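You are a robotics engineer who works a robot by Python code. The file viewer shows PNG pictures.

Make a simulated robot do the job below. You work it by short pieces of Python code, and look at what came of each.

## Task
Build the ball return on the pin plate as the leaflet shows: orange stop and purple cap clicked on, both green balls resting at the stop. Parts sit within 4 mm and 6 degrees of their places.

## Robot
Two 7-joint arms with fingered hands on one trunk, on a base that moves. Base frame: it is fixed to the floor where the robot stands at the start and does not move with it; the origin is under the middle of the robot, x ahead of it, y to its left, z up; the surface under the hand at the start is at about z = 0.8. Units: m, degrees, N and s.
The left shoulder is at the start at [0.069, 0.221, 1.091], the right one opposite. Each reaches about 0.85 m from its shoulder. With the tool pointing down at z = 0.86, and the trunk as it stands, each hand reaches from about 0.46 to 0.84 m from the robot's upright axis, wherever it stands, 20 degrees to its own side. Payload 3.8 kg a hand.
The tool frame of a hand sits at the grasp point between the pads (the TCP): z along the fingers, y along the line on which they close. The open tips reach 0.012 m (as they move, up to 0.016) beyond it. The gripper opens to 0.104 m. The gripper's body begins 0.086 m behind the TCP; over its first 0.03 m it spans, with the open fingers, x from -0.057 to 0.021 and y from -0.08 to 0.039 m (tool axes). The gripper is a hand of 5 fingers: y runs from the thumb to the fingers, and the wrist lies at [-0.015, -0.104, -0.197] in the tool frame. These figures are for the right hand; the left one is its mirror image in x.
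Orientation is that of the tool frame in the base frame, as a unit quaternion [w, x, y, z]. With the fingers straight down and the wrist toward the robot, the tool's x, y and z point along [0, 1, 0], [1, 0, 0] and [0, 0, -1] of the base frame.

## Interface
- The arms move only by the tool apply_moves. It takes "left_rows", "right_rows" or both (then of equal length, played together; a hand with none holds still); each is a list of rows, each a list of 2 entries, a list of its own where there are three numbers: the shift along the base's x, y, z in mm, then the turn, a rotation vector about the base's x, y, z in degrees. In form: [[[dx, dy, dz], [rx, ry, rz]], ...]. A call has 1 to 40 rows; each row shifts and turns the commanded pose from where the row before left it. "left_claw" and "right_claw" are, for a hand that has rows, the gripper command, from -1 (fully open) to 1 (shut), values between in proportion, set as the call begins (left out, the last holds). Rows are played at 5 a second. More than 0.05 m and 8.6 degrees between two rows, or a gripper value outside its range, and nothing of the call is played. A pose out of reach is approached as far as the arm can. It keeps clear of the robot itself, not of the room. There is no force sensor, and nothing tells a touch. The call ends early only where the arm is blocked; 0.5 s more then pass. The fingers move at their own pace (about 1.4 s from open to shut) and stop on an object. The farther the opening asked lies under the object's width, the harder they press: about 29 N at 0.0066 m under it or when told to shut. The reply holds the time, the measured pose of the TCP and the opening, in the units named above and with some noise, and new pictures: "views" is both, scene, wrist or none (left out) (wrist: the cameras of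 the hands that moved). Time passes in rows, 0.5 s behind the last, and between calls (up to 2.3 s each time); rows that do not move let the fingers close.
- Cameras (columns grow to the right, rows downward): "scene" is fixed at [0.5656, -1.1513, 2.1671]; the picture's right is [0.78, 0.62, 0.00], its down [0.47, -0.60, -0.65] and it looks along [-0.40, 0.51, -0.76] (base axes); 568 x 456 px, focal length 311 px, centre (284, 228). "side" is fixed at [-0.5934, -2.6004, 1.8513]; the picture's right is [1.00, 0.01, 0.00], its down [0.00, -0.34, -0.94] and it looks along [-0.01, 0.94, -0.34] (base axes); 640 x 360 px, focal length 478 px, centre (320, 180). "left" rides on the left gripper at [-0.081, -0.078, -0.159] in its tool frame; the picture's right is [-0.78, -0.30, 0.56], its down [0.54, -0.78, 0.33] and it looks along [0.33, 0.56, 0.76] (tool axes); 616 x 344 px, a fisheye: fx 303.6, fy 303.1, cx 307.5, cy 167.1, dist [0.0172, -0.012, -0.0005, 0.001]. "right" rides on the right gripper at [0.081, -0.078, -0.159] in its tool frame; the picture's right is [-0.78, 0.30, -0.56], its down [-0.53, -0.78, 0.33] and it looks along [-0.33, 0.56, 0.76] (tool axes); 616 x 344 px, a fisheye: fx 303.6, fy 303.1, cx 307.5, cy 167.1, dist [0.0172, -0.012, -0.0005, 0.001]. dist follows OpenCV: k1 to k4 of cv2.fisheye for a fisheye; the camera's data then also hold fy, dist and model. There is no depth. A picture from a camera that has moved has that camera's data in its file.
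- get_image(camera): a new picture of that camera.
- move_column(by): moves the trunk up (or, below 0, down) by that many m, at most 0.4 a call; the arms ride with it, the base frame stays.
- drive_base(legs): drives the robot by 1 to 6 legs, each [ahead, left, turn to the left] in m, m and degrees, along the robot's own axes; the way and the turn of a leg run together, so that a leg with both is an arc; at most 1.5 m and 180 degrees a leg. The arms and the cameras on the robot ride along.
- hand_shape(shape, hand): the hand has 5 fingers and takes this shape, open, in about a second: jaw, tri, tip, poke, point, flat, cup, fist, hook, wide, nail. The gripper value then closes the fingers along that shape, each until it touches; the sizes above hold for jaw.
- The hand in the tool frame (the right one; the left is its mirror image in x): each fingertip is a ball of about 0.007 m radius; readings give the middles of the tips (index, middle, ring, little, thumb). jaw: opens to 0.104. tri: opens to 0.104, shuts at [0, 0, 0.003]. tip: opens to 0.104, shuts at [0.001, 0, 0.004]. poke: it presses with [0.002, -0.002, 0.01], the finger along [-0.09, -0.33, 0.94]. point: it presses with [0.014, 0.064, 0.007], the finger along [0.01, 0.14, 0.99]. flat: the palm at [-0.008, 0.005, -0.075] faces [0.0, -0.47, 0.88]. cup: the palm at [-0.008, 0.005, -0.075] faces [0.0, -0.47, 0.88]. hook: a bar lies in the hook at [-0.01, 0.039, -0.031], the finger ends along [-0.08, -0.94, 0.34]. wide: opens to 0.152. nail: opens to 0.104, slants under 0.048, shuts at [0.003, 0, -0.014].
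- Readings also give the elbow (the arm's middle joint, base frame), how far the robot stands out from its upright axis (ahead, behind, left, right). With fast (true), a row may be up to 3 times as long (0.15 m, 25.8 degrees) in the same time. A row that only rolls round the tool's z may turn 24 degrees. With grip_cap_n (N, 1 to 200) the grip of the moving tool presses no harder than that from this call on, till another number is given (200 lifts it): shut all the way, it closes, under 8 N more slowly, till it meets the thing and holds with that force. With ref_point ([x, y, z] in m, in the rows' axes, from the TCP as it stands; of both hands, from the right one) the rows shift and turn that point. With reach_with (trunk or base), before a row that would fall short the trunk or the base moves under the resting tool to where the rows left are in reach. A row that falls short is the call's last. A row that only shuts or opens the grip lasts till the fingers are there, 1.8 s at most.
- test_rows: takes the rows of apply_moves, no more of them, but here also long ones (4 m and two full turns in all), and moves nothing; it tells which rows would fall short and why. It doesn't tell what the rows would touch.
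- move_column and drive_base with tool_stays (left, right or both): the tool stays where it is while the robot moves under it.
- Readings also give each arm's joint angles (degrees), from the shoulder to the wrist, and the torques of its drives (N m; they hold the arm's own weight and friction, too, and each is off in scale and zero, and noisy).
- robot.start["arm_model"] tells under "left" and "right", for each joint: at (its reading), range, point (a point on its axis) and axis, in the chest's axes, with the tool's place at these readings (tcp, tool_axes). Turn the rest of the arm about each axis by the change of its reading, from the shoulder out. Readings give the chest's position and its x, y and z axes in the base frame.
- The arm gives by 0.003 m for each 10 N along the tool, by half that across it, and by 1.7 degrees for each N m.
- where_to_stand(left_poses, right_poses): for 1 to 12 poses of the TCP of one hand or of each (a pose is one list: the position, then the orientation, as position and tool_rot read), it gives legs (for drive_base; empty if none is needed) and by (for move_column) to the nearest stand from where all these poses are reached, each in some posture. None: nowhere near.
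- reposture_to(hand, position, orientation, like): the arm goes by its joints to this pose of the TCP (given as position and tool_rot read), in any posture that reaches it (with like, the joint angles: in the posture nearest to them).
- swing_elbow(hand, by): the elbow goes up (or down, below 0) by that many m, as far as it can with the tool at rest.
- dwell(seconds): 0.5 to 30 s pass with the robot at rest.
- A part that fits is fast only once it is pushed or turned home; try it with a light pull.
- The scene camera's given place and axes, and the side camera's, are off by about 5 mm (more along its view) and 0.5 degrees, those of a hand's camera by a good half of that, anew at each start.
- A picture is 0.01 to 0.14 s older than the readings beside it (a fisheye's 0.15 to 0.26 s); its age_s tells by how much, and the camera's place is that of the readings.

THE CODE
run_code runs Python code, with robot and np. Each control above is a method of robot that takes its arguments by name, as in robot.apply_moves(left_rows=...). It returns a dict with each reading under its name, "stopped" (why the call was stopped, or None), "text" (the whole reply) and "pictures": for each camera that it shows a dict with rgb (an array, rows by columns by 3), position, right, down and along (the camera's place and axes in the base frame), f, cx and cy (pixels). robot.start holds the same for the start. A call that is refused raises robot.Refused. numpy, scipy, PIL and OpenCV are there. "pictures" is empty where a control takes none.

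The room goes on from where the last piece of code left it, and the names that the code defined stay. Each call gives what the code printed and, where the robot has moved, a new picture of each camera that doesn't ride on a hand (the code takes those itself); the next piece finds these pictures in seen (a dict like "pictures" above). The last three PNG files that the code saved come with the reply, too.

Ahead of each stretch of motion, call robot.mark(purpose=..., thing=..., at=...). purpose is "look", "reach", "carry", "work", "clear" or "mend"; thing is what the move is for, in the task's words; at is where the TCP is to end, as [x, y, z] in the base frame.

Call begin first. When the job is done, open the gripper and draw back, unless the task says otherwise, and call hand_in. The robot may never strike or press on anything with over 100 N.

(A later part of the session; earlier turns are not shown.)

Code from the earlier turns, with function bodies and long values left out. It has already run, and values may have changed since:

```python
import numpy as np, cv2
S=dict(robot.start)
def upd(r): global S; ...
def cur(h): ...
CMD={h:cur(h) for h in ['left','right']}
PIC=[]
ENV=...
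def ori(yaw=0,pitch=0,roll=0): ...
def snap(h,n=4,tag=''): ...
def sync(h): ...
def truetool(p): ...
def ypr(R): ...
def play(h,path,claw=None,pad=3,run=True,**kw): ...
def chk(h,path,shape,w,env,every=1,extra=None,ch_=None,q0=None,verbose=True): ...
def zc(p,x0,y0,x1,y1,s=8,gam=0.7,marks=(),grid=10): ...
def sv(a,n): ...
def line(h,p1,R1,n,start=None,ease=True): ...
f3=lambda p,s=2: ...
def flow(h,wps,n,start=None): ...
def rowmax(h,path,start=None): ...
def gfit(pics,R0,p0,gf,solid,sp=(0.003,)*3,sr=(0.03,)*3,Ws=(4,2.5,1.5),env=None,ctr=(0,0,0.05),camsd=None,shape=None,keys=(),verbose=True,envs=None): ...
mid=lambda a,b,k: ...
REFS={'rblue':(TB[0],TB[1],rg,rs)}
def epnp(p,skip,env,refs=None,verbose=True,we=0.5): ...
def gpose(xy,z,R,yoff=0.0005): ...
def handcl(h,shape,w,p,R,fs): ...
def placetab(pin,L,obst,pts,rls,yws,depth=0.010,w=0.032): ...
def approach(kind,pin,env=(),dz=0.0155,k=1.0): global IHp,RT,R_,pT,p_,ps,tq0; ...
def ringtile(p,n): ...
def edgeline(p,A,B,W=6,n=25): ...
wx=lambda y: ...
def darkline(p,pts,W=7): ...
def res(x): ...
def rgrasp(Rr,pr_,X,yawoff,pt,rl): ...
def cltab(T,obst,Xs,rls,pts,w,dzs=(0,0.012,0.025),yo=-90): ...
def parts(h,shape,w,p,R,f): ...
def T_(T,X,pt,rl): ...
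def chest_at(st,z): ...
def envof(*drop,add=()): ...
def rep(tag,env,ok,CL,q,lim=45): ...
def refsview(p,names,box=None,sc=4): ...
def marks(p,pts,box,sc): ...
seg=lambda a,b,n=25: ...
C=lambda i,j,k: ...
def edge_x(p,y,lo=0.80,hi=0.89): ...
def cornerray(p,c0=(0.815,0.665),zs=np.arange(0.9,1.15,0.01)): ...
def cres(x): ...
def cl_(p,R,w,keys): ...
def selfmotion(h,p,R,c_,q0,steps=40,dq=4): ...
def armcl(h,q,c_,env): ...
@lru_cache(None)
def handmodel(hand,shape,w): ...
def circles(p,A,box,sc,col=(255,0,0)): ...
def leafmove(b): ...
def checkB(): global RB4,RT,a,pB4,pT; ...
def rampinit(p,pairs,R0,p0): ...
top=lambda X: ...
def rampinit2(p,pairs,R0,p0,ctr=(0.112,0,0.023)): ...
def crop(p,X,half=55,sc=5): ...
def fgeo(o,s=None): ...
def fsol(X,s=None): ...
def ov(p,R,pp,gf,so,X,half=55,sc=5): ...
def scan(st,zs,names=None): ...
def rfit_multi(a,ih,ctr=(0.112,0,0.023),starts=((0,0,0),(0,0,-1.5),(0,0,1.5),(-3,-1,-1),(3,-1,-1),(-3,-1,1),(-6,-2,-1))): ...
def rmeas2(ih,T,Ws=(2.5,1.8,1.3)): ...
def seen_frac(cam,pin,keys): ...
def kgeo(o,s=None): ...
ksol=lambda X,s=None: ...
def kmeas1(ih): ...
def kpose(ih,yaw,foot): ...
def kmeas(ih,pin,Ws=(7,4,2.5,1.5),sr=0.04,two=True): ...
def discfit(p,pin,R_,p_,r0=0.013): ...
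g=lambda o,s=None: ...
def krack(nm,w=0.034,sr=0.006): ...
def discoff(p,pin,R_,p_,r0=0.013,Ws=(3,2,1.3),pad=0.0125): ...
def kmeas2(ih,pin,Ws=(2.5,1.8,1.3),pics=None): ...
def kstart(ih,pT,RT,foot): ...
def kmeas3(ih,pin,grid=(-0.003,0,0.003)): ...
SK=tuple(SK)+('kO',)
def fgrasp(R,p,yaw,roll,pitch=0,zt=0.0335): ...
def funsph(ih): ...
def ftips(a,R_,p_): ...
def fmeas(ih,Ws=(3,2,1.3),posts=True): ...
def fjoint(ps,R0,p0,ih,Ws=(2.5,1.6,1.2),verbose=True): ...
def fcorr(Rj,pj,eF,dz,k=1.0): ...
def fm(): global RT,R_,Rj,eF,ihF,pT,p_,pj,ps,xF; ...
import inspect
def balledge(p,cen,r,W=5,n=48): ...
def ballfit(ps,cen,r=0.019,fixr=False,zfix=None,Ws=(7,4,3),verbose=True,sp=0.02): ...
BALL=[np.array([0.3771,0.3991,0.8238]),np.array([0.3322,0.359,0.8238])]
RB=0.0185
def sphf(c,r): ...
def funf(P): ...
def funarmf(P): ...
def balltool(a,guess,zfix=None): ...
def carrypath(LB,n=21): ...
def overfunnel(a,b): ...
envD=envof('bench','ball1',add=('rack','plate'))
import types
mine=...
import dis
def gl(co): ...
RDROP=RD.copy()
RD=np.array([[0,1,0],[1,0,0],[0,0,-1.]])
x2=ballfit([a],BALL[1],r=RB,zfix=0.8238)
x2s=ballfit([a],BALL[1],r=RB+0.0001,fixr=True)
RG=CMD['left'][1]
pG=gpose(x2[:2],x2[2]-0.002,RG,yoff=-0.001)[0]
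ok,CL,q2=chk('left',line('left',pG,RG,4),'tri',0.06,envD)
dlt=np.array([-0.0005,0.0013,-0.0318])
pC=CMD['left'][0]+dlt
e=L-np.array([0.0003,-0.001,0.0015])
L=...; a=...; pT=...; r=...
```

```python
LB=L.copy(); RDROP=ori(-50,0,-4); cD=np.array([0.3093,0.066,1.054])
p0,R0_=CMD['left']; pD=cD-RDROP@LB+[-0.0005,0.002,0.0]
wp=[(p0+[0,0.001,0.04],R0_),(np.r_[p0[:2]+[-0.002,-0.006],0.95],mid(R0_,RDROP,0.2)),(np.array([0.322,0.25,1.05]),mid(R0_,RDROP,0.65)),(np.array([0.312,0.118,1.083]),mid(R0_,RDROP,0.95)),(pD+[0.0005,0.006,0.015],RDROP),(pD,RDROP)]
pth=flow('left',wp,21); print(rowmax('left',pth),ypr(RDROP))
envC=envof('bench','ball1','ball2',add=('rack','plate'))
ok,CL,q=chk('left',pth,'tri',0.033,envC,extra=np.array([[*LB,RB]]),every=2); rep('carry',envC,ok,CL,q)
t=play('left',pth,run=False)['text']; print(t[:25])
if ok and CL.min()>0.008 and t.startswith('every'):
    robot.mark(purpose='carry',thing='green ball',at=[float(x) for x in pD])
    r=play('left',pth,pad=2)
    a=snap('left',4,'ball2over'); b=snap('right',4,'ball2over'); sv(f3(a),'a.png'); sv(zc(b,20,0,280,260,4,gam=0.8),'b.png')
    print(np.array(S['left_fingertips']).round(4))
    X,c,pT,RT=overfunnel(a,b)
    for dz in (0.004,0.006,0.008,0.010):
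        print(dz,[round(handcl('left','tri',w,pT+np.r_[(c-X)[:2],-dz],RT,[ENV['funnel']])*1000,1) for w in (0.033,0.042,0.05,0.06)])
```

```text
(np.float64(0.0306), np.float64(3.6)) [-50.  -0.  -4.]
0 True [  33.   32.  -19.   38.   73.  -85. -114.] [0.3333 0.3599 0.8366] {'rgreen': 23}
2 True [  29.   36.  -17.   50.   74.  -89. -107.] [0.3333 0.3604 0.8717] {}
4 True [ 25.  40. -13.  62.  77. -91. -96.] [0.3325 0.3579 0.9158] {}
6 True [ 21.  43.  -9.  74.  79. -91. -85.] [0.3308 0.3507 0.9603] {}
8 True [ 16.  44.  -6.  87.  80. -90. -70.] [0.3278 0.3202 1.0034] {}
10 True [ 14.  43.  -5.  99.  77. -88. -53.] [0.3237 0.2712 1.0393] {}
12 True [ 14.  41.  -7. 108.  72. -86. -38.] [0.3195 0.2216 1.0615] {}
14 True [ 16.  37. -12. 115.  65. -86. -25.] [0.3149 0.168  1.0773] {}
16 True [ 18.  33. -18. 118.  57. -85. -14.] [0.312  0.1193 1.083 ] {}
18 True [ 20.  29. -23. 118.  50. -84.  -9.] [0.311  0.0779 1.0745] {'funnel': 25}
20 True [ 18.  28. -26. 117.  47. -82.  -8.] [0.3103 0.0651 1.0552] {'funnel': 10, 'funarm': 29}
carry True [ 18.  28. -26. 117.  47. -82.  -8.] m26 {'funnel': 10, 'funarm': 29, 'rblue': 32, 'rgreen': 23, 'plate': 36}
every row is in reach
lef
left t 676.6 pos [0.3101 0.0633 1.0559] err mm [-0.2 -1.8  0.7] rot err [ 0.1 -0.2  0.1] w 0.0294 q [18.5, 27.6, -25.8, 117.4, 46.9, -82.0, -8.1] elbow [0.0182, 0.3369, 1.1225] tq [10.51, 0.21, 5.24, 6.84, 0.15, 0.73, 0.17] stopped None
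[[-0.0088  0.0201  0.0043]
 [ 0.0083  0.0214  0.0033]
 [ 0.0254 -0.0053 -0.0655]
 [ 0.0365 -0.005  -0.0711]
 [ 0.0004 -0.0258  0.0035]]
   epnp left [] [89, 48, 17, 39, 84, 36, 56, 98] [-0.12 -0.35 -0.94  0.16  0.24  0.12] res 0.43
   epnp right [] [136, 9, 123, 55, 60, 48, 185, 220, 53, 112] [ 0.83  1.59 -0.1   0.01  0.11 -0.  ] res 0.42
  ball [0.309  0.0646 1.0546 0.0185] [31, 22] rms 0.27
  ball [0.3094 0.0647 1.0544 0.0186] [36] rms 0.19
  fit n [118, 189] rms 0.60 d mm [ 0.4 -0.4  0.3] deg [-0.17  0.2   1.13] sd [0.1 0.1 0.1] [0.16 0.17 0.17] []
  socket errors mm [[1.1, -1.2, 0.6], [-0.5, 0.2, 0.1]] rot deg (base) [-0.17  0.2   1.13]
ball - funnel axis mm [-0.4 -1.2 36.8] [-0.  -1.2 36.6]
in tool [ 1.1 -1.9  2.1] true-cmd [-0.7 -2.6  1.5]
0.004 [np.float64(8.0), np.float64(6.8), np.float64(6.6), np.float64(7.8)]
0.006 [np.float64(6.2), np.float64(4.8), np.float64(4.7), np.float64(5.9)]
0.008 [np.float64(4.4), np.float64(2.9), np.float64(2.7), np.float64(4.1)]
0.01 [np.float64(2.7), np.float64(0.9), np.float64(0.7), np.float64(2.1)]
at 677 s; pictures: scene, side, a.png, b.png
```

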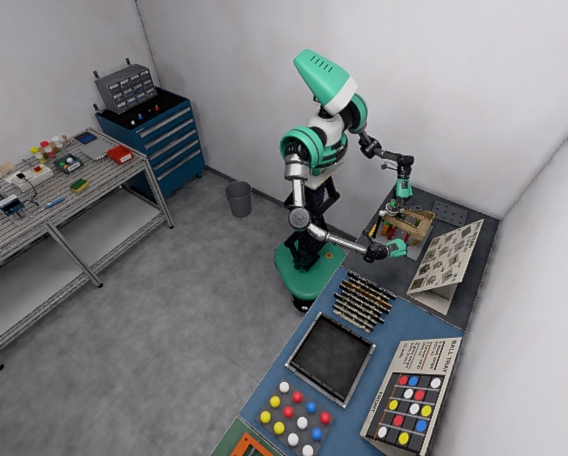

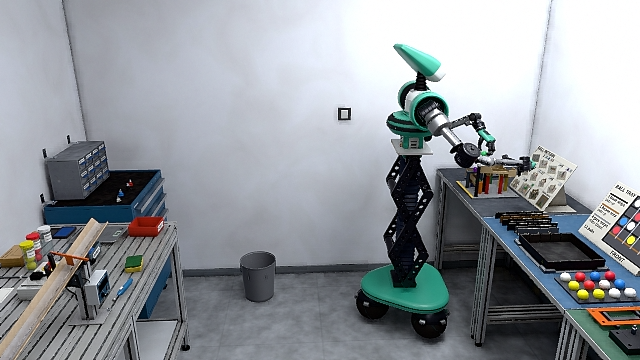

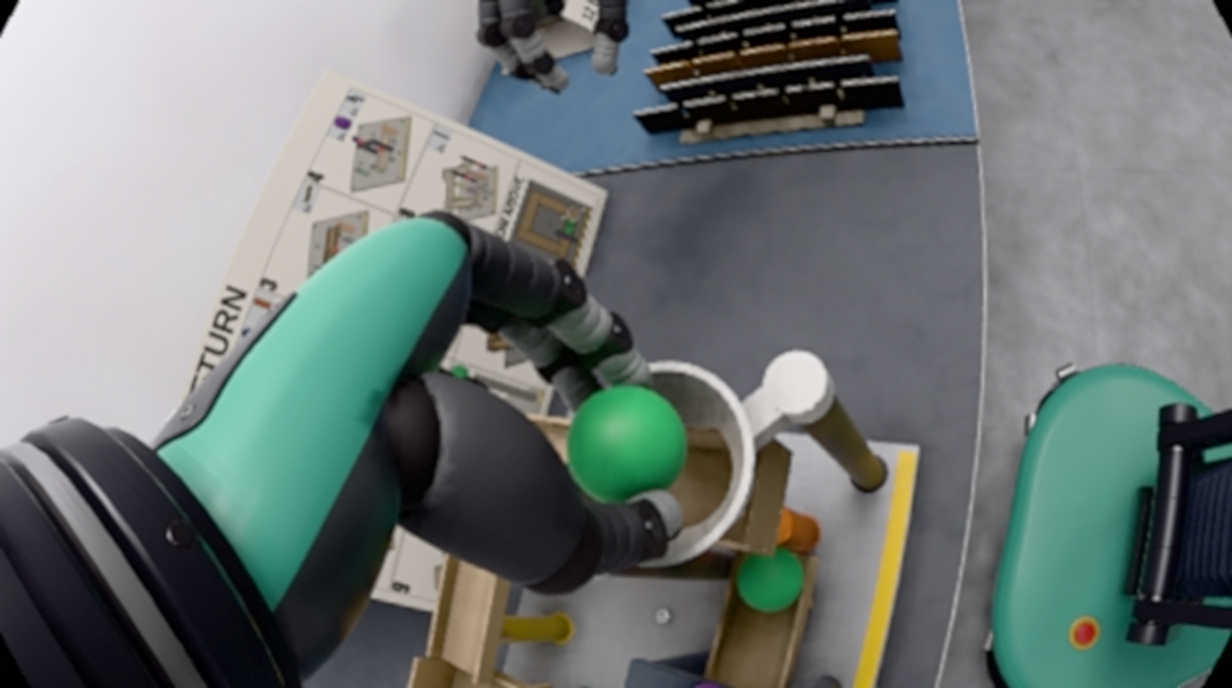

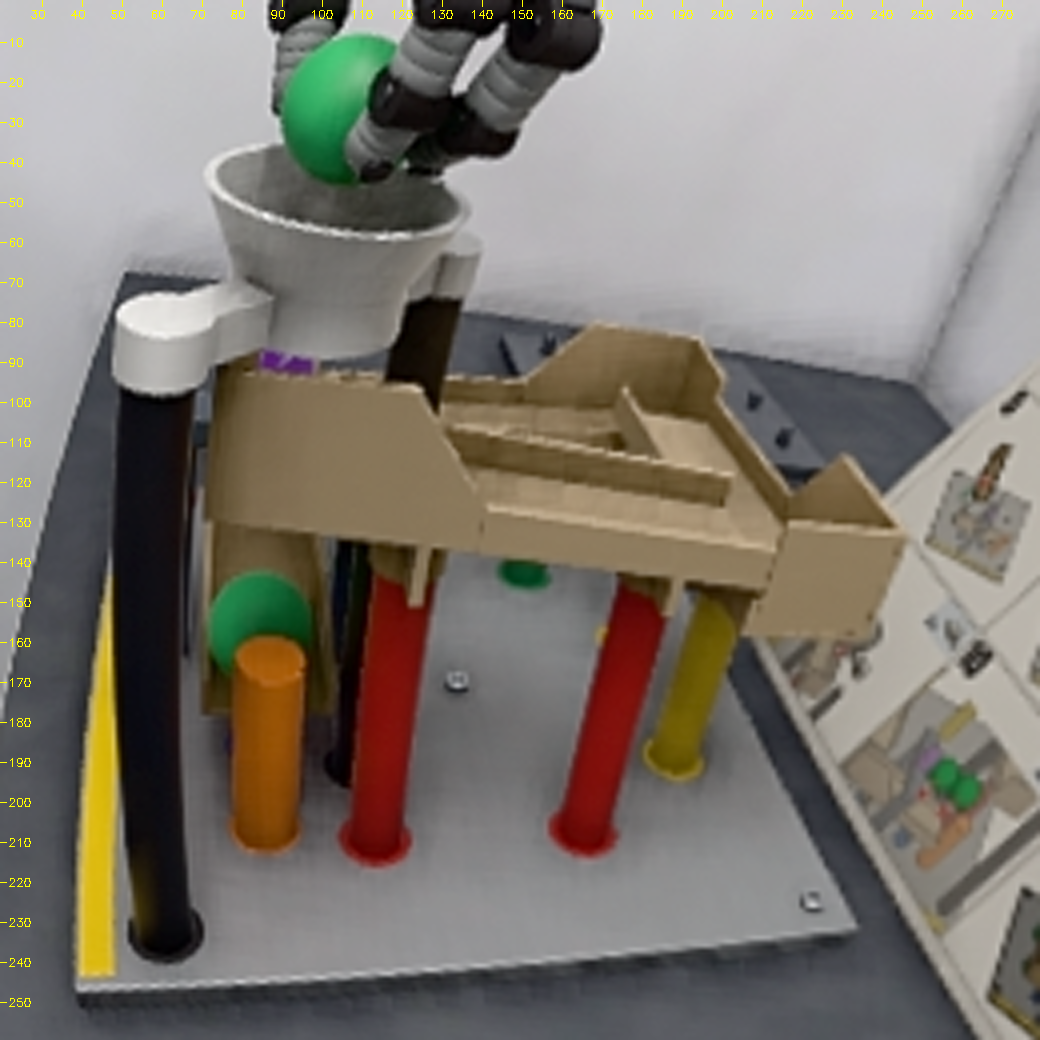

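```python
p1=CMD['left'][0]+np.array([0.0002,0.0008,-0.0048])
pE=np.array([0.305,0.14,1.155]); RE=ori(-50,0,-12)
up=[(p1,RDROP)]*2+flow('left',[(p1+[0,0.002,0.022],RDROP),(pE,RE)],8,start=(p1,RDROP))
ok,CL,q=chk('left',up,'tri',0.104,envC,every=2); rep('up',envC,ok,CL,q)
t=play('left',line('left',p1,RDROP,2)+up,run=False)['text']; print(t[:25])
if ok and CL[2:].min()>0.004 and t.startswith('every'):
    robot.mark(purpose='carry',thing='green ball',at=[float(x) for x in p1])
    r=play('left',line('left',p1,RDROP,2),pad=1)
    if not r['stopped']:
        robot.mark(purpose='clear',thing='green ball',at=[float(x) for x in pE])
        r=play('left',up,claw=-1.0,pad=1)
        Wp=[robot.get_image(camera='right')['pictures']['right'] for i in range(2)]
        upd(robot.dwell(seconds=2.5))
        a=snap('left',6,'final'); b=snap('right',6,'final')
        sv(f3(a),'a.png'); sv(zc(b,20,20,280,260,4,gam=0.8),'b.png'); sv(np.hstack([zc(w,20,20,280,260,2,gam=1.0,grid=0) for w in Wp]),'c.png')
```

```text
0 True [ 18.  28. -26. 117.  47. -81.  -9.] [0.3105 0.0659 1.0504] {'funnel': 19}
2 True [ 19.  28. -25. 118.  48. -83.  -8.] [0.3105 0.0666 1.0613] {'funnel': 26}
4 True [ 22.  28. -23. 119.  52. -88.  -6.] [0.3102 0.0746 1.0955] {}
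6 True [ 25.  29. -17. 119.  60. -93.  -6.] [0.3083 0.0993 1.1309] {}
8 True [ 25.  32. -11. 118.  66. -96.  -7.] [0.3058 0.1305 1.1513] {}
9 True [ 25.  32. -10. 118.  68. -97.  -8.] [0.305 0.14  1.155] {}
up True [ 25.  32. -10. 118.  68. -97.  -8.] m17 {'funnel': 19}
every row is in reach
lef
left t 677.5 pos [0.3099 0.0657 1.0514] err mm [-0.6 -0.2  1. ] rot err [ 0.1 -0.2  0.1] w 0.0294 q [17.3, 27.1, -25.2, 117.2, 46.4, -81.8, -9.2] elbow [0.011, 0.3323, 1.1172] tq [10.08, -0.13, 4.8, 6.97, 0.2, 0.85, 0.15] stopped None
left t 681.4 pos [0.3036 0.1354 1.1557] err mm [-1.4 -4.6  0.7] rot err [ 0.   0.1 -0. ] w 0.103 q [25.0, 32.0, -9.8, 117.9, 67.7, -97.4, -7.2] elbow [0.0413, 0.3609, 1.1493] tq [12.24, 3.04, 5.17, 4.97, 0.29, 0.72, 0.13] stopped None
at 684 s; pictures: scene, side, a.png, b.png, c.png
```

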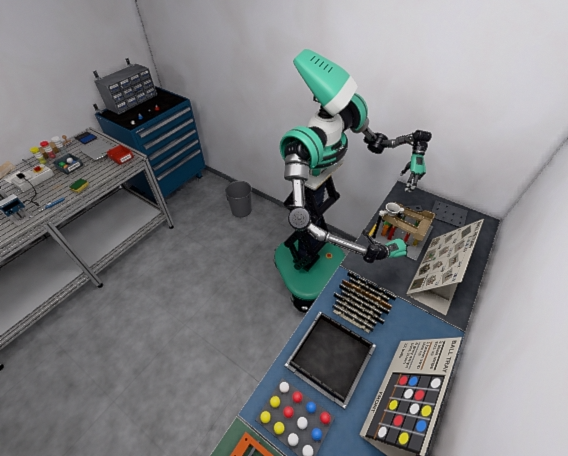

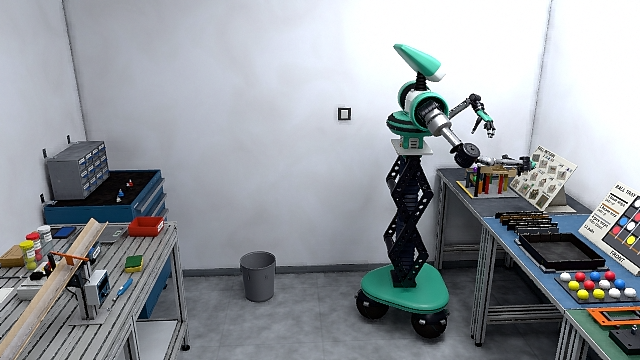

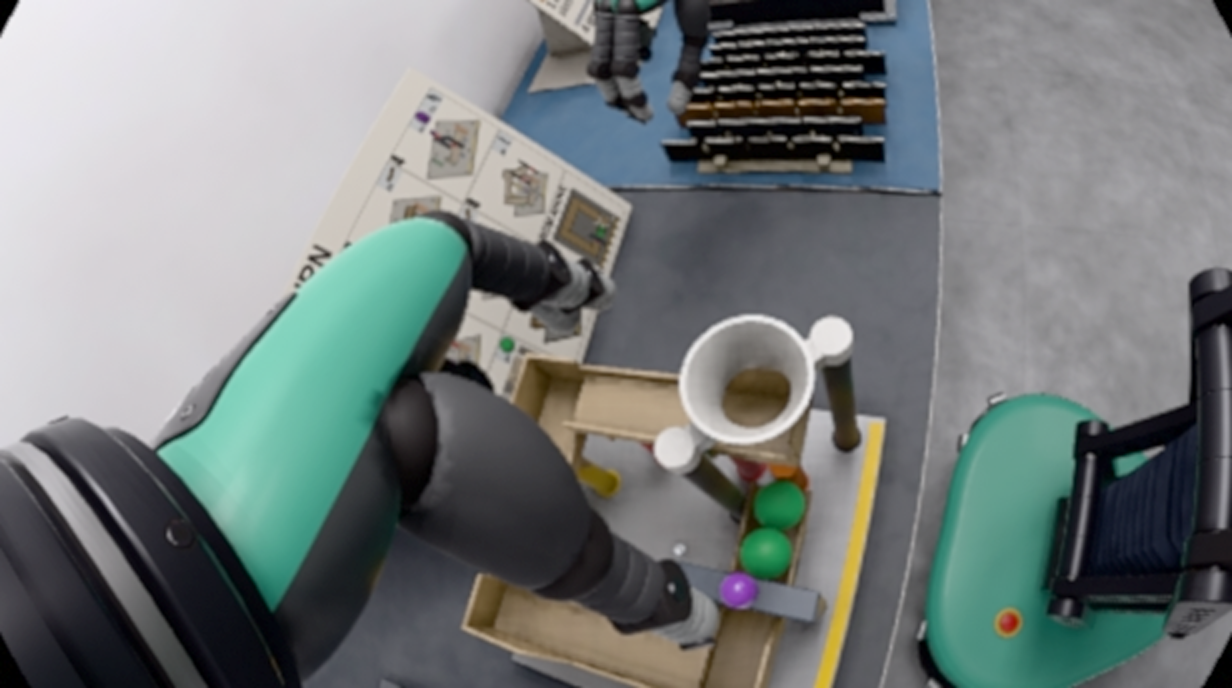

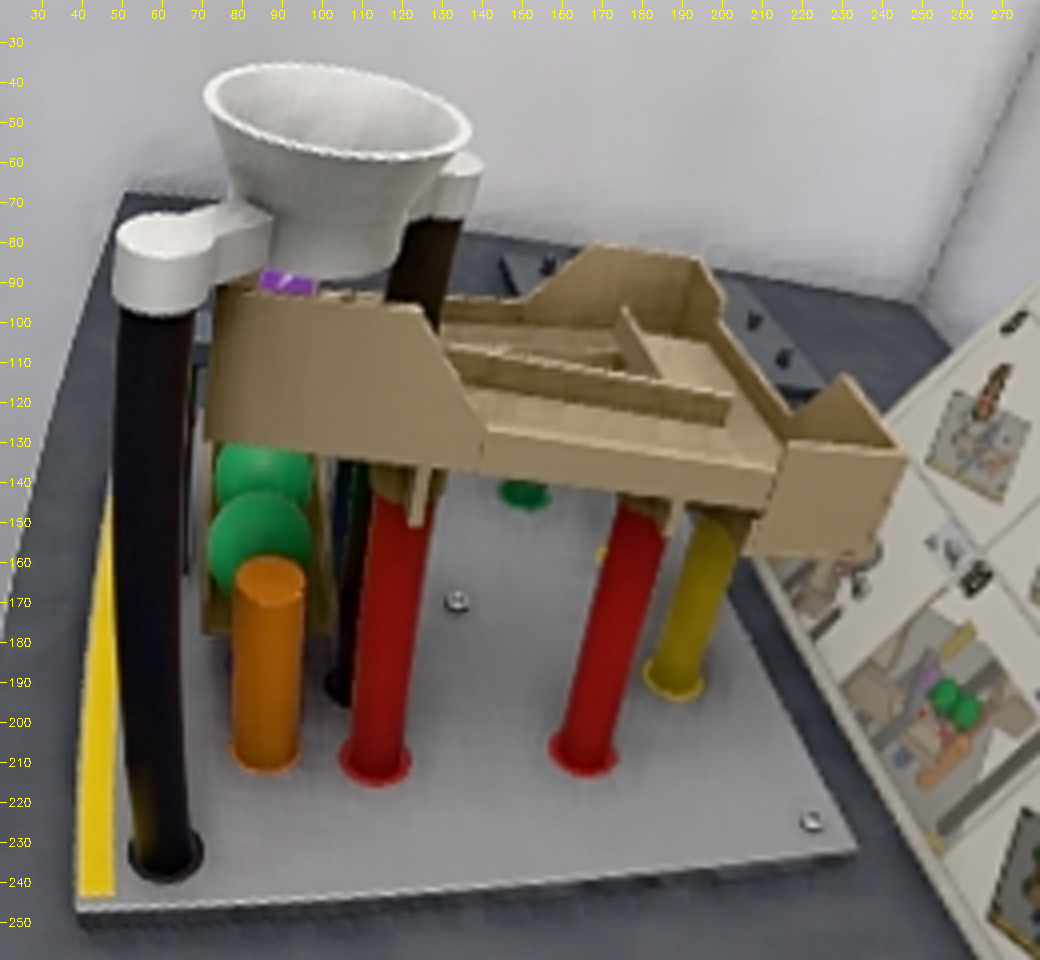

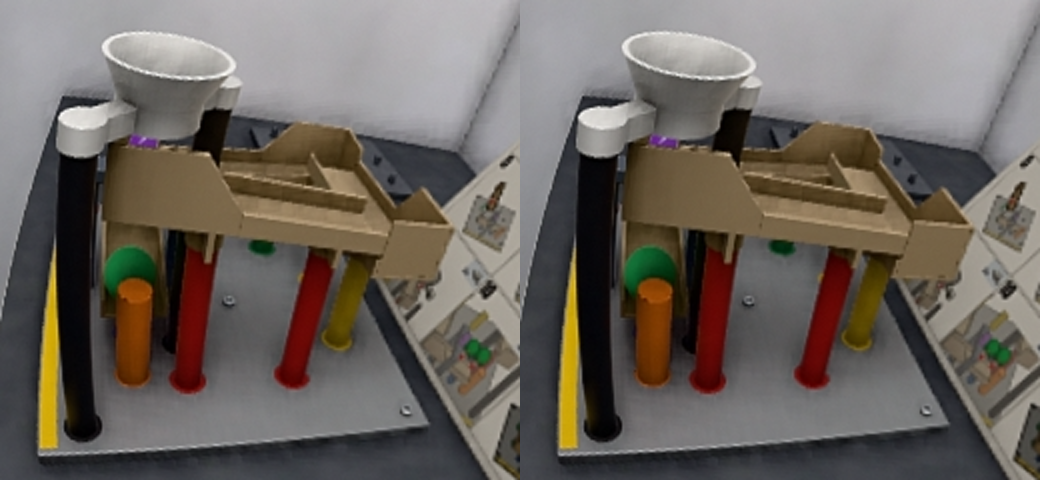

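```python
gb=[np.array([0.306,0.102,0.862]),np.array([0.304,0.139,0.866])]
occ=[sphf(g,RB+0.003) for g in gb]
for p in (a,b):
    p['dp']=np.zeros(6); epnp(p,SK,occ)
xb=[ballfit([a,b],g,r=RB,fixr=True,Ws=(6,4,3))[:3] for g in gb]
print('ball spacing mm',np.linalg.norm(xb[0]-xb[1])*1000,'ball to stop axis mm',np.linalg.norm(xb[0][:2]-[0.3085,0.0738])*1000)
for n,(R_n,p_n,gf_n,so_n) in REFS.items():
    try:
        e_=occ+[ENV[k] for k in REFS if k!=n and k in ENV]
        print(n,end=''); gfit([a,b],R_n,p_n,gf_n,so_n,sp=(0.003,)*3,sr=(0.03,)*3,Ws=(3,2,1.3),env=e_,ctr=(0,0,0.02))
    except Exception as ex: print('  n/a',type(ex).__name__)
sv(zc(a,225,150,455,344,5,gam=0.9,grid=0),'a.png')
sv(refsview(a,list(REFS),(225,150,455,344),5),'b.png')
sv(zc(b,220,160,380,344,6,gam=0.9,grid=0),'c.png')
```

```text
epnp left [] [105, 96, 89, 12, 12, 19, 39, 165, 90, 92, 173] [ 0.73 -0.42  0.19  0.02  0.14  0.05] res 0.33
   epnp right [] [80, 10, 124, 54, 61, 47, 185, 219, 41, 106, 168] [ 0.67  1.06  0.19 -0.05  0.11 -0.03] res 0.40
  ball [0.3039 0.1045 0.8701 0.0185] [40, 19] rms 0.14
  ball [0.304  0.1417 0.8651 0.0185] [37, 22] rms 0.27
ball spacing mm 37.465111036098925 ball to stop axis mm 31.08311612856108
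rblue  fit n [136, 104] rms 0.49 d mm [ 0.5 -0.7 -1. ] deg [-0.93 -0.93  0.08] sd [0.5 0.8 0.8] [0.36 0.51 0.2 ] []
bridge  fit n [129, 35] rms 0.47 d mm [-0.   0.2 -0.5] deg [ 0.13  1.08 -0.88] sd [0.3 0.5 0.8] [0.33 0.28 0.3 ] []
rgreen  fit n [120, 155] rms 0.54 d mm [-1.3  4.7 -0.8] deg [4.81 1.06 2.16] sd [0.2 0.6 0.3] [0.59 0.24 0.34] []
prF  fit n [17, 83] rms 0.38 d mm [-0.4 -0.5 -3.1] deg [-0.79  0.47 -0.01] sd [0.2 0.4 0.6] [0.68 0.33 1.71] []
prN  fit n [24, 87] rms 0.40 d mm [-0.4  0.7 -5.4] deg [ 1.57 -0.04 -0.03] sd [0.2 0.4 0.7] [0.84 0.24 1.71] []
pyR  fit n [21, 60] rms 0.28 d mm [ 0.   0.3 -0.7] deg [-0.54  0.56  0.04] sd [0.3 0.3 0.7] [1.08 0.63 1.71] []
pyL  fit n [0, 0] rms 0.00 d mm [0. 0. 0.] deg [0. 0. 0.] sd [3. 3. 3.] [1.72 1.72 1.72] []
ryel  fit n [54, 255] rms 0.64 d mm [-0.7  1.2  1.2] deg [-0.47  0.7   0.05] sd [0.3 0.3 0.2] [0.14 0.4  0.18] []
rred  fit n [225, 311] rms 0.51 d mm [0.2 0.1 1.8] deg [-0.47  0.56 -0.11] sd [0.1 0.2 0.2] [0.21 0.1  0.09] []
pkI  fit n [119, 54] rms 0.44 d mm [ 0.4  0.6 -0.3] deg [ 0.35 -0.05  0.02] sd [0.3 0.3 0.5] [0.19 0.17 1.71] []
pkO  fit n [126, 144] rms 0.36 d mm [-1.   3.5  0.1] deg [ 2.3   0.51 -0.05] sd [0.2 0.5 0.3] [0.2  0.09 1.69] []
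funnel  fit n [224, 226] rms 0.42 d mm [-0.1  0.2  0.1] deg [0.38 0.13 0.41] sd [0.1 0.1 0.1] [0.14 0.14 0.13] []
at 684 s; pictures: a.png, b.png, c.png
```

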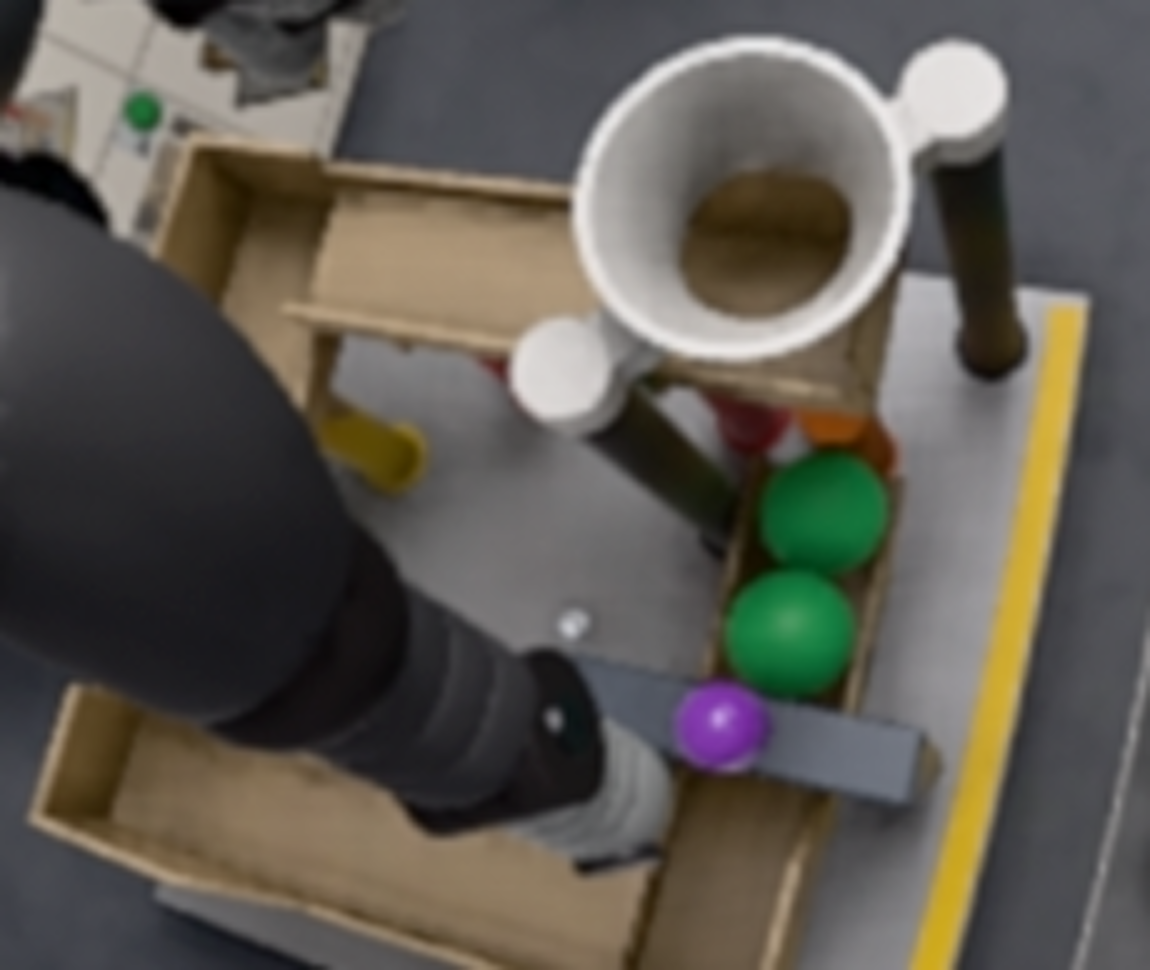

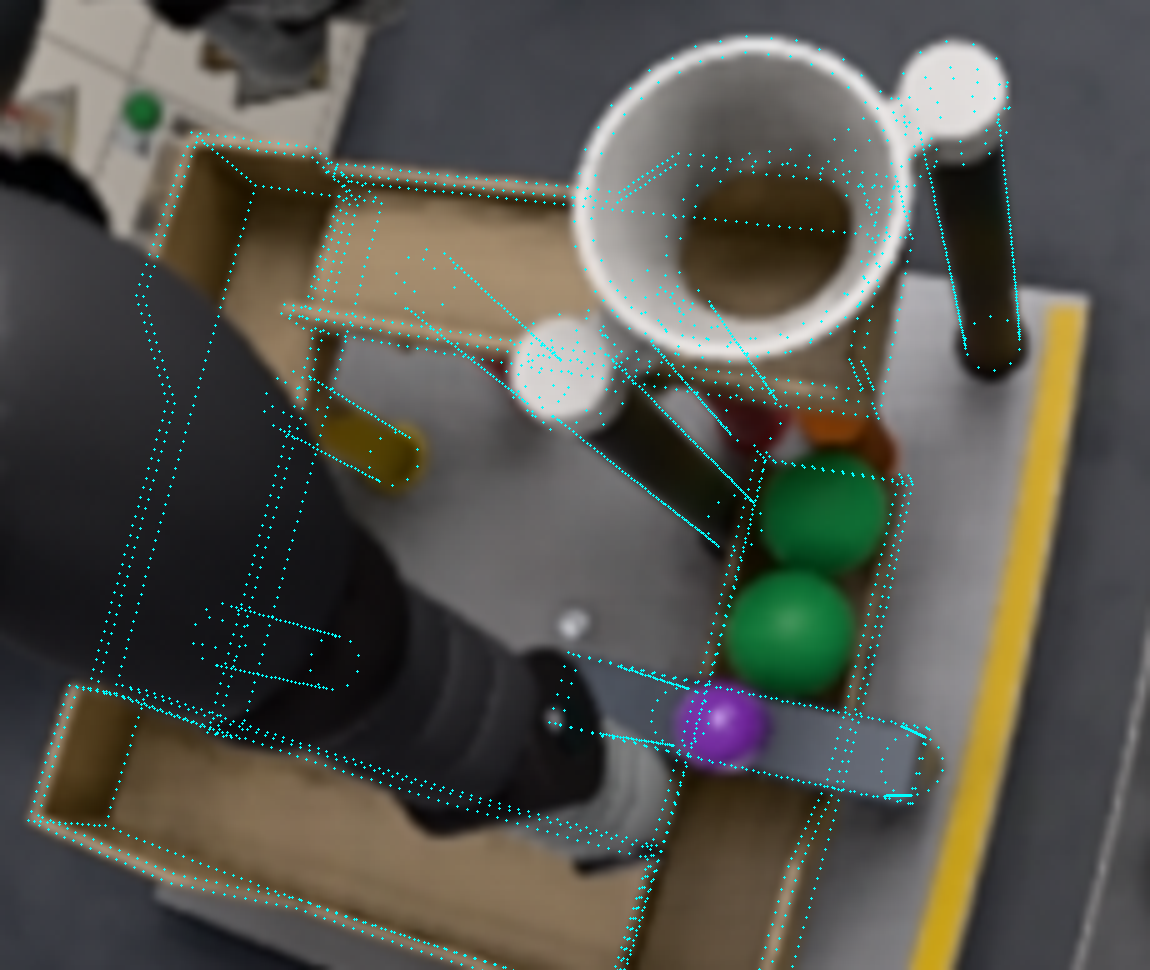

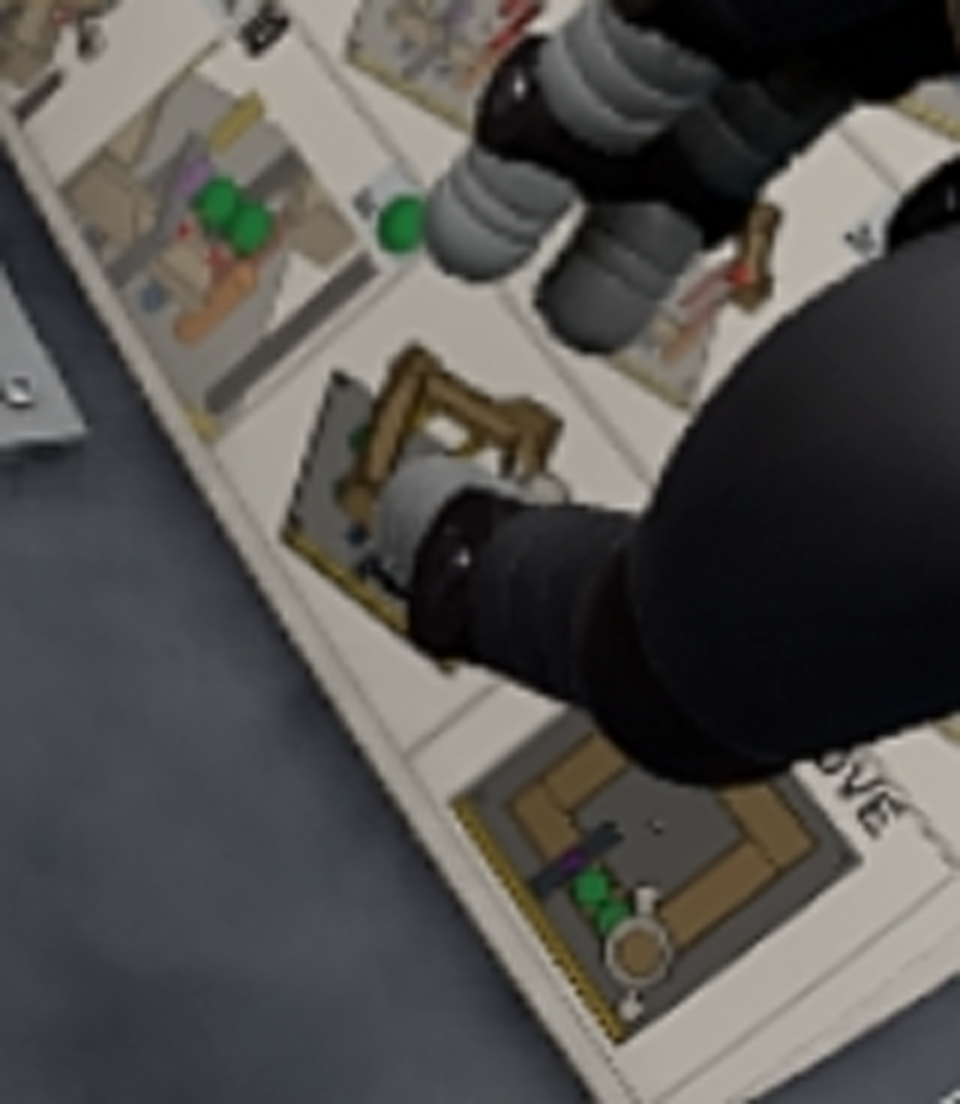

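```python
byt={}
for p in PIC[358:]: byt.setdefault((p['tag'],p['hand']),p)
print(list(byt))
ps_=[byt[('ball1hover','left')],byt[('ball2hover','left')],byt[('ball2down','left')],byt[('ball2grip','left')],a]
for p in ps_[2:4]: p['dp']=np.zeros(6); epnp(p,SK,[ENV['ball2']],refs={k:v for k,v in REFS.items() if k!='rgreen'})
R_n,p_n,gf_n,so_n=REFS['rgreen']; print(p_n,R_n.round(3))
e_=[ENV[k] for k in REFS if k!='rgreen' and k in ENV]
gfit(ps_,R_n,p_n,gf_n,so_n,Ws=(3,2,1.3),env=e_,ctr=(0,0,0.02))
gfit(ps_[1:4],R_n,p_n,gf_n,so_n,Ws=(3,2,1.3),env=e_,ctr=(0,0,0.02))
sv(refsview(byt[('ball2grip','left')],['rgreen','rblue','ryel'],(40,0,340,220),4),'a.png')
# still right camera: before the balls and after
b0=byt[('funfree','right')]
A0=np.asarray(b0['rgb'],float); A1=np.asarray(b['rgb'],float)
sh_,_=cv2.phaseCorrelate(A0.mean(2)[30:250,30:260],A1.mean(2)[30:250,30:260]); print('shift px',sh_)
A0=cv2.warpAffine(A0,np.float32([[1,0,sh_[0]],[0,1,sh_[1]]]),(616,344),flags=cv2.INTER_CUBIC); A0*=A1[150:240,130:200].mean()/A0[150:240,130:200].mean()
sv(cv2.resize((128+2*(A1-A0))[20:260,20:280].clip(0,255).astype(np.uint8),None,fx=4,fy=4,interpolation=cv2.INTER_CUBIC),'b.png')
print('first ball alone'); ballfit([byt[('ball2over','left')],byt[('ball2over','right')]],gb[0],r=RB,fixr=True,Ws=(6,4,3)); ballfit([a],gb[0],r=RB,fixr=True,Ws=(6,4,3)); ballfit([a],gb[1],r=RB,fixr=True,Ws=(6,4,3))
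sv(refsview(b,['pkO','prN','prF','rgreen','rblue'],(30,70,250,250),5),'c.png')
```

```text
[('', 'right'), ('prefin', 'left'), ('prefin', 'right'), ('funrel', 'right'), ('ball1hover', 'left'), ('funfree', 'right'), ('ball1down', 'left'), ('ball1grip', 'left'), ('ball1over', 'left'), ('ball1over', 'right'), ('ball2hover', 'left'), ('ball1rest', 'right'), ('ball2down', 'left'), ('ball2grip', 'left'), ('ball2over', 'left'), ('ball2over', 'right'), ('final', 'left'), ('final', 'right')]
   epnp left [] [91, 76, 61, 30, 15, 252, 67, 6] [ 0.12  0.74 -0.67  0.1   0.21  0.06] res 0.45
   epnp left [] [111, 61, 59, 28, 19, 250, 63] [-0.38  0.48 -0.54  0.01  0.07  0.28] res 0.45
[0.4919 0.2504 0.8645] [[-0.997  0.073  0.   ]
 [-0.073 -0.997 -0.   ]
 [-0.     0.     1.   ]]
  fit n [67, 222, 288, 305, 119] rms 0.66 d mm [-0.5  0.4  0.5] deg [ 0.65 -0.15  0.04] sd [0.1 0.1 0.1] [0.09 0.07 0.11] []
  fit n [226, 285, 304] rms 0.70 d mm [-0.4  0.5  0.5] deg [ 0.89 -0.1  -0.08] sd [0.2 0.2 0.1] [0.1  0.08 0.13] []
shift px (0.037097428189767356, 0.575388185579115)
first ball alone
  ball [0.3041 0.104  0.8707 0.0185] [43, 32] rms 0.16
  ball [0.3042 0.1042 0.8682 0.0185] [40] rms 0.15
  ball [0.3032 0.142  0.8703 0.0185] [37] rms 0.08
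at 684 s; pictures: a.png, b.png, c.png
```

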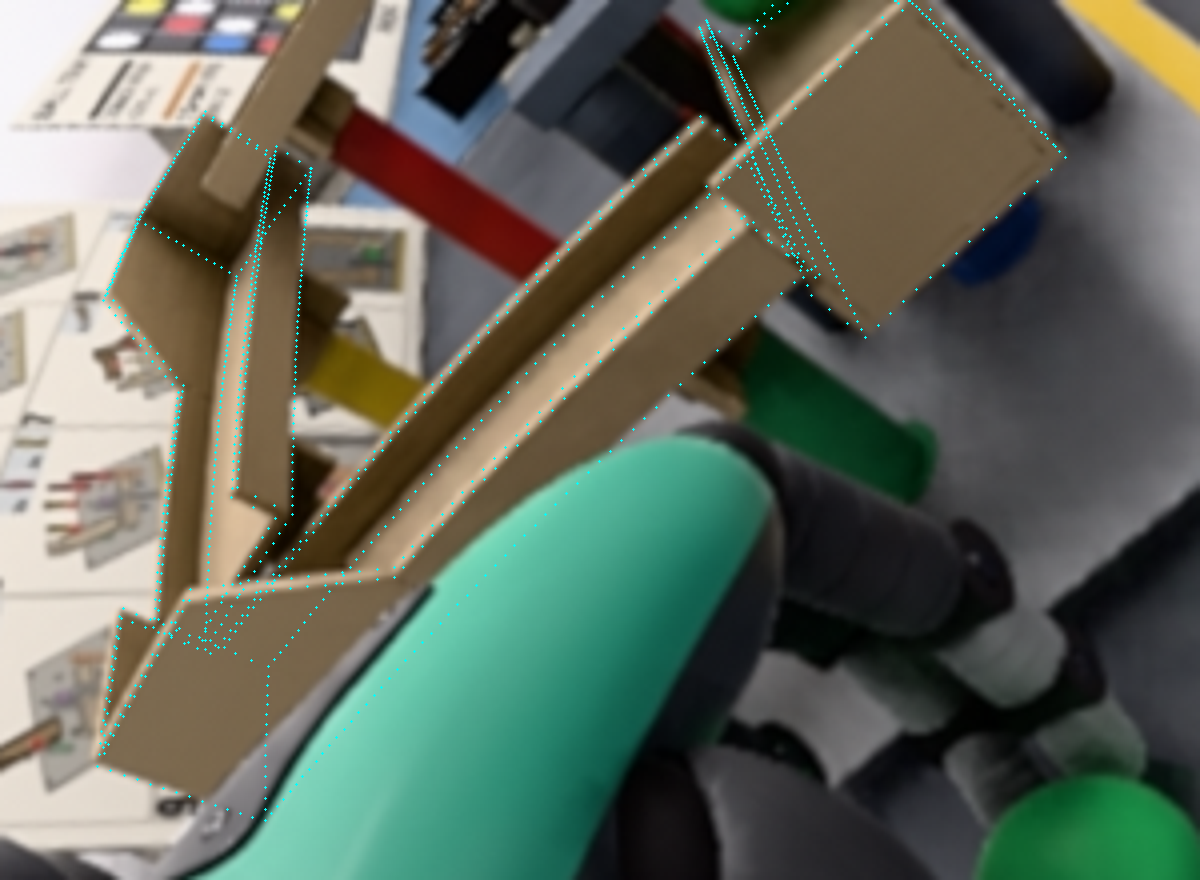

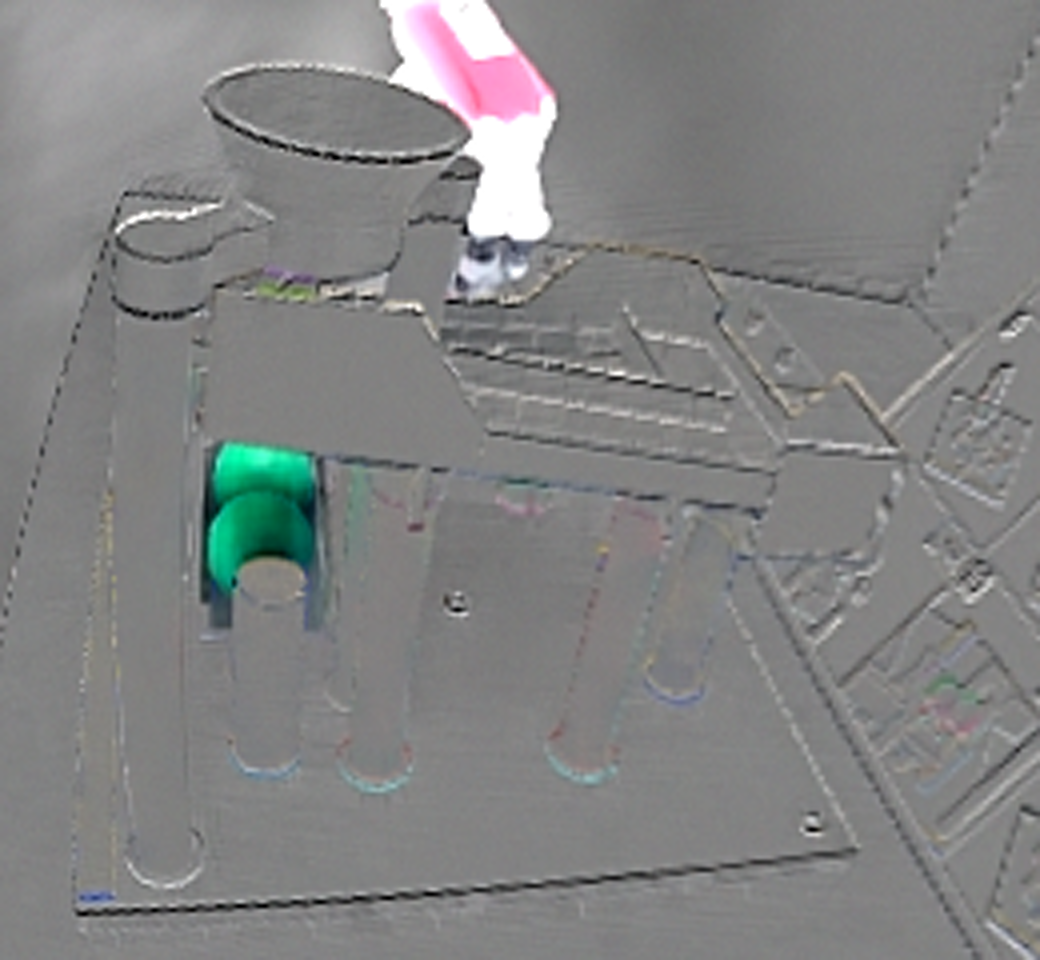

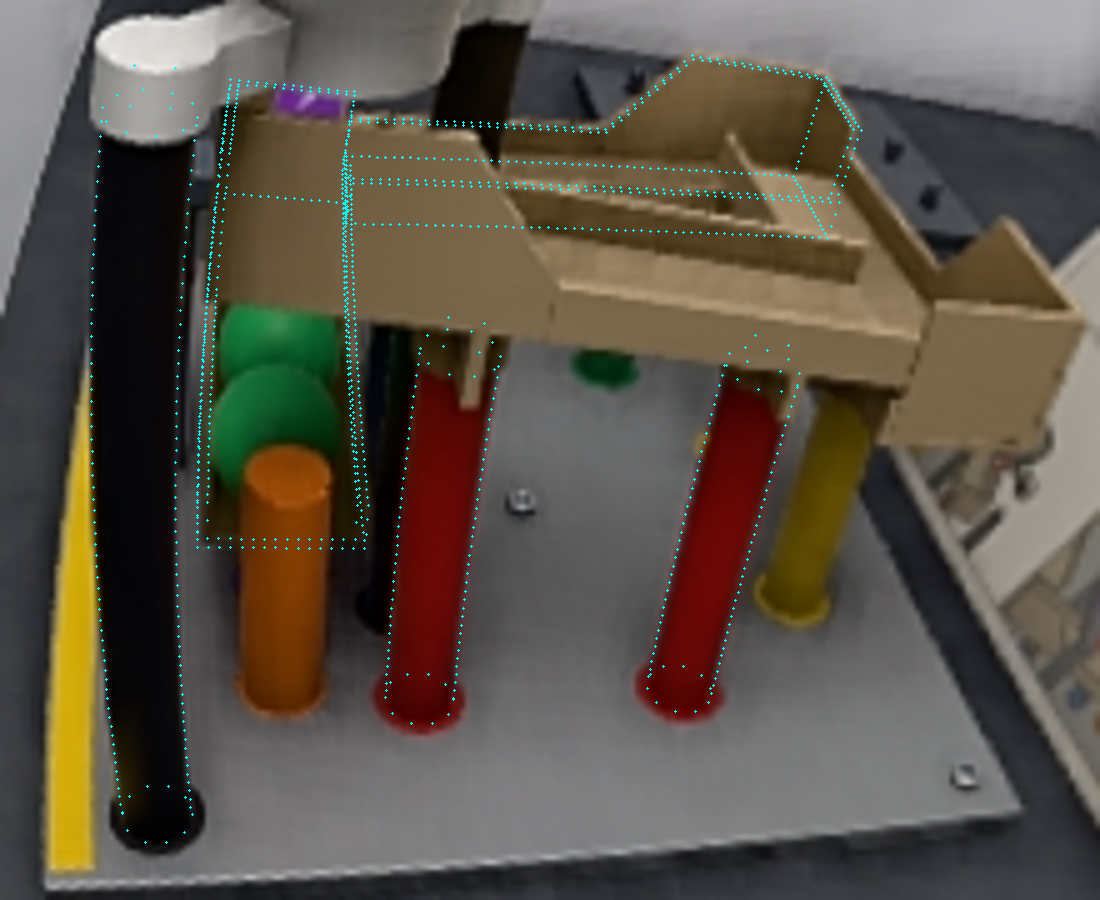

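```python
sync('right'); p0,R0r=CMD['right']; pF=p0+np.array([-0.03,-0.05,0.05])
pth=line('right',pF,R0r,6)
envR=envof('ball1','ball2',add=('sign','strips'))
ok,CL,q=chk('right',pth,'tri',0.104,envR,verbose=False); print(ok,q.round(),{k:int(v) for k,v in zip(envR,(CL.min(0)*1000).round()) if v<120})
t=play('right',pth,run=False)['text']; print(t[:25])
if ok and CL.min()>0.02 and t.startswith('every'):
    robot.mark(purpose='clear',thing='ball return',at=[float(x) for x in pF])
    r=play('right',pth,claw=-1.0,pad=2)
a=snap('left',4,'end'); b=snap('right',4,'end'); sv(f3(a),'a.png'); sv(f3(b),'b.png')
for g in xb: ballfit([a],g,r=RB,fixr=True,Ws=(6,4,3))
print(S['left_grip_width'],S['right_grip_width'])
```

```text
True [ 33.  56. -42.  86. 129. -47. -64.] {}
every row is in reach
rig
right t 685.8 pos [ 0.4118 -0.2001  1.0673] err mm [ 2.5 -0.3 -0.1] rot err [-0.1 -0.2  0.1] w 0.0979 q [32.5, 55.6, -41.2, 85.3, 127.7, -47.5, -63.4] elbow [0.0284, -0.4591, 1.2216] tq [15.34, 5.0, 6.58, 2.87, 0.95, 0.39, -0.35] stopped None
  ball [0.3054 0.1053 0.8694 0.0185] [40] rms 0.13
  ball [0.3045 0.143  0.8707 0.0185] [37] rms 0.09
0.103 0.0979
at 687 s; pictures: scene, side, a.png, b.png
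```

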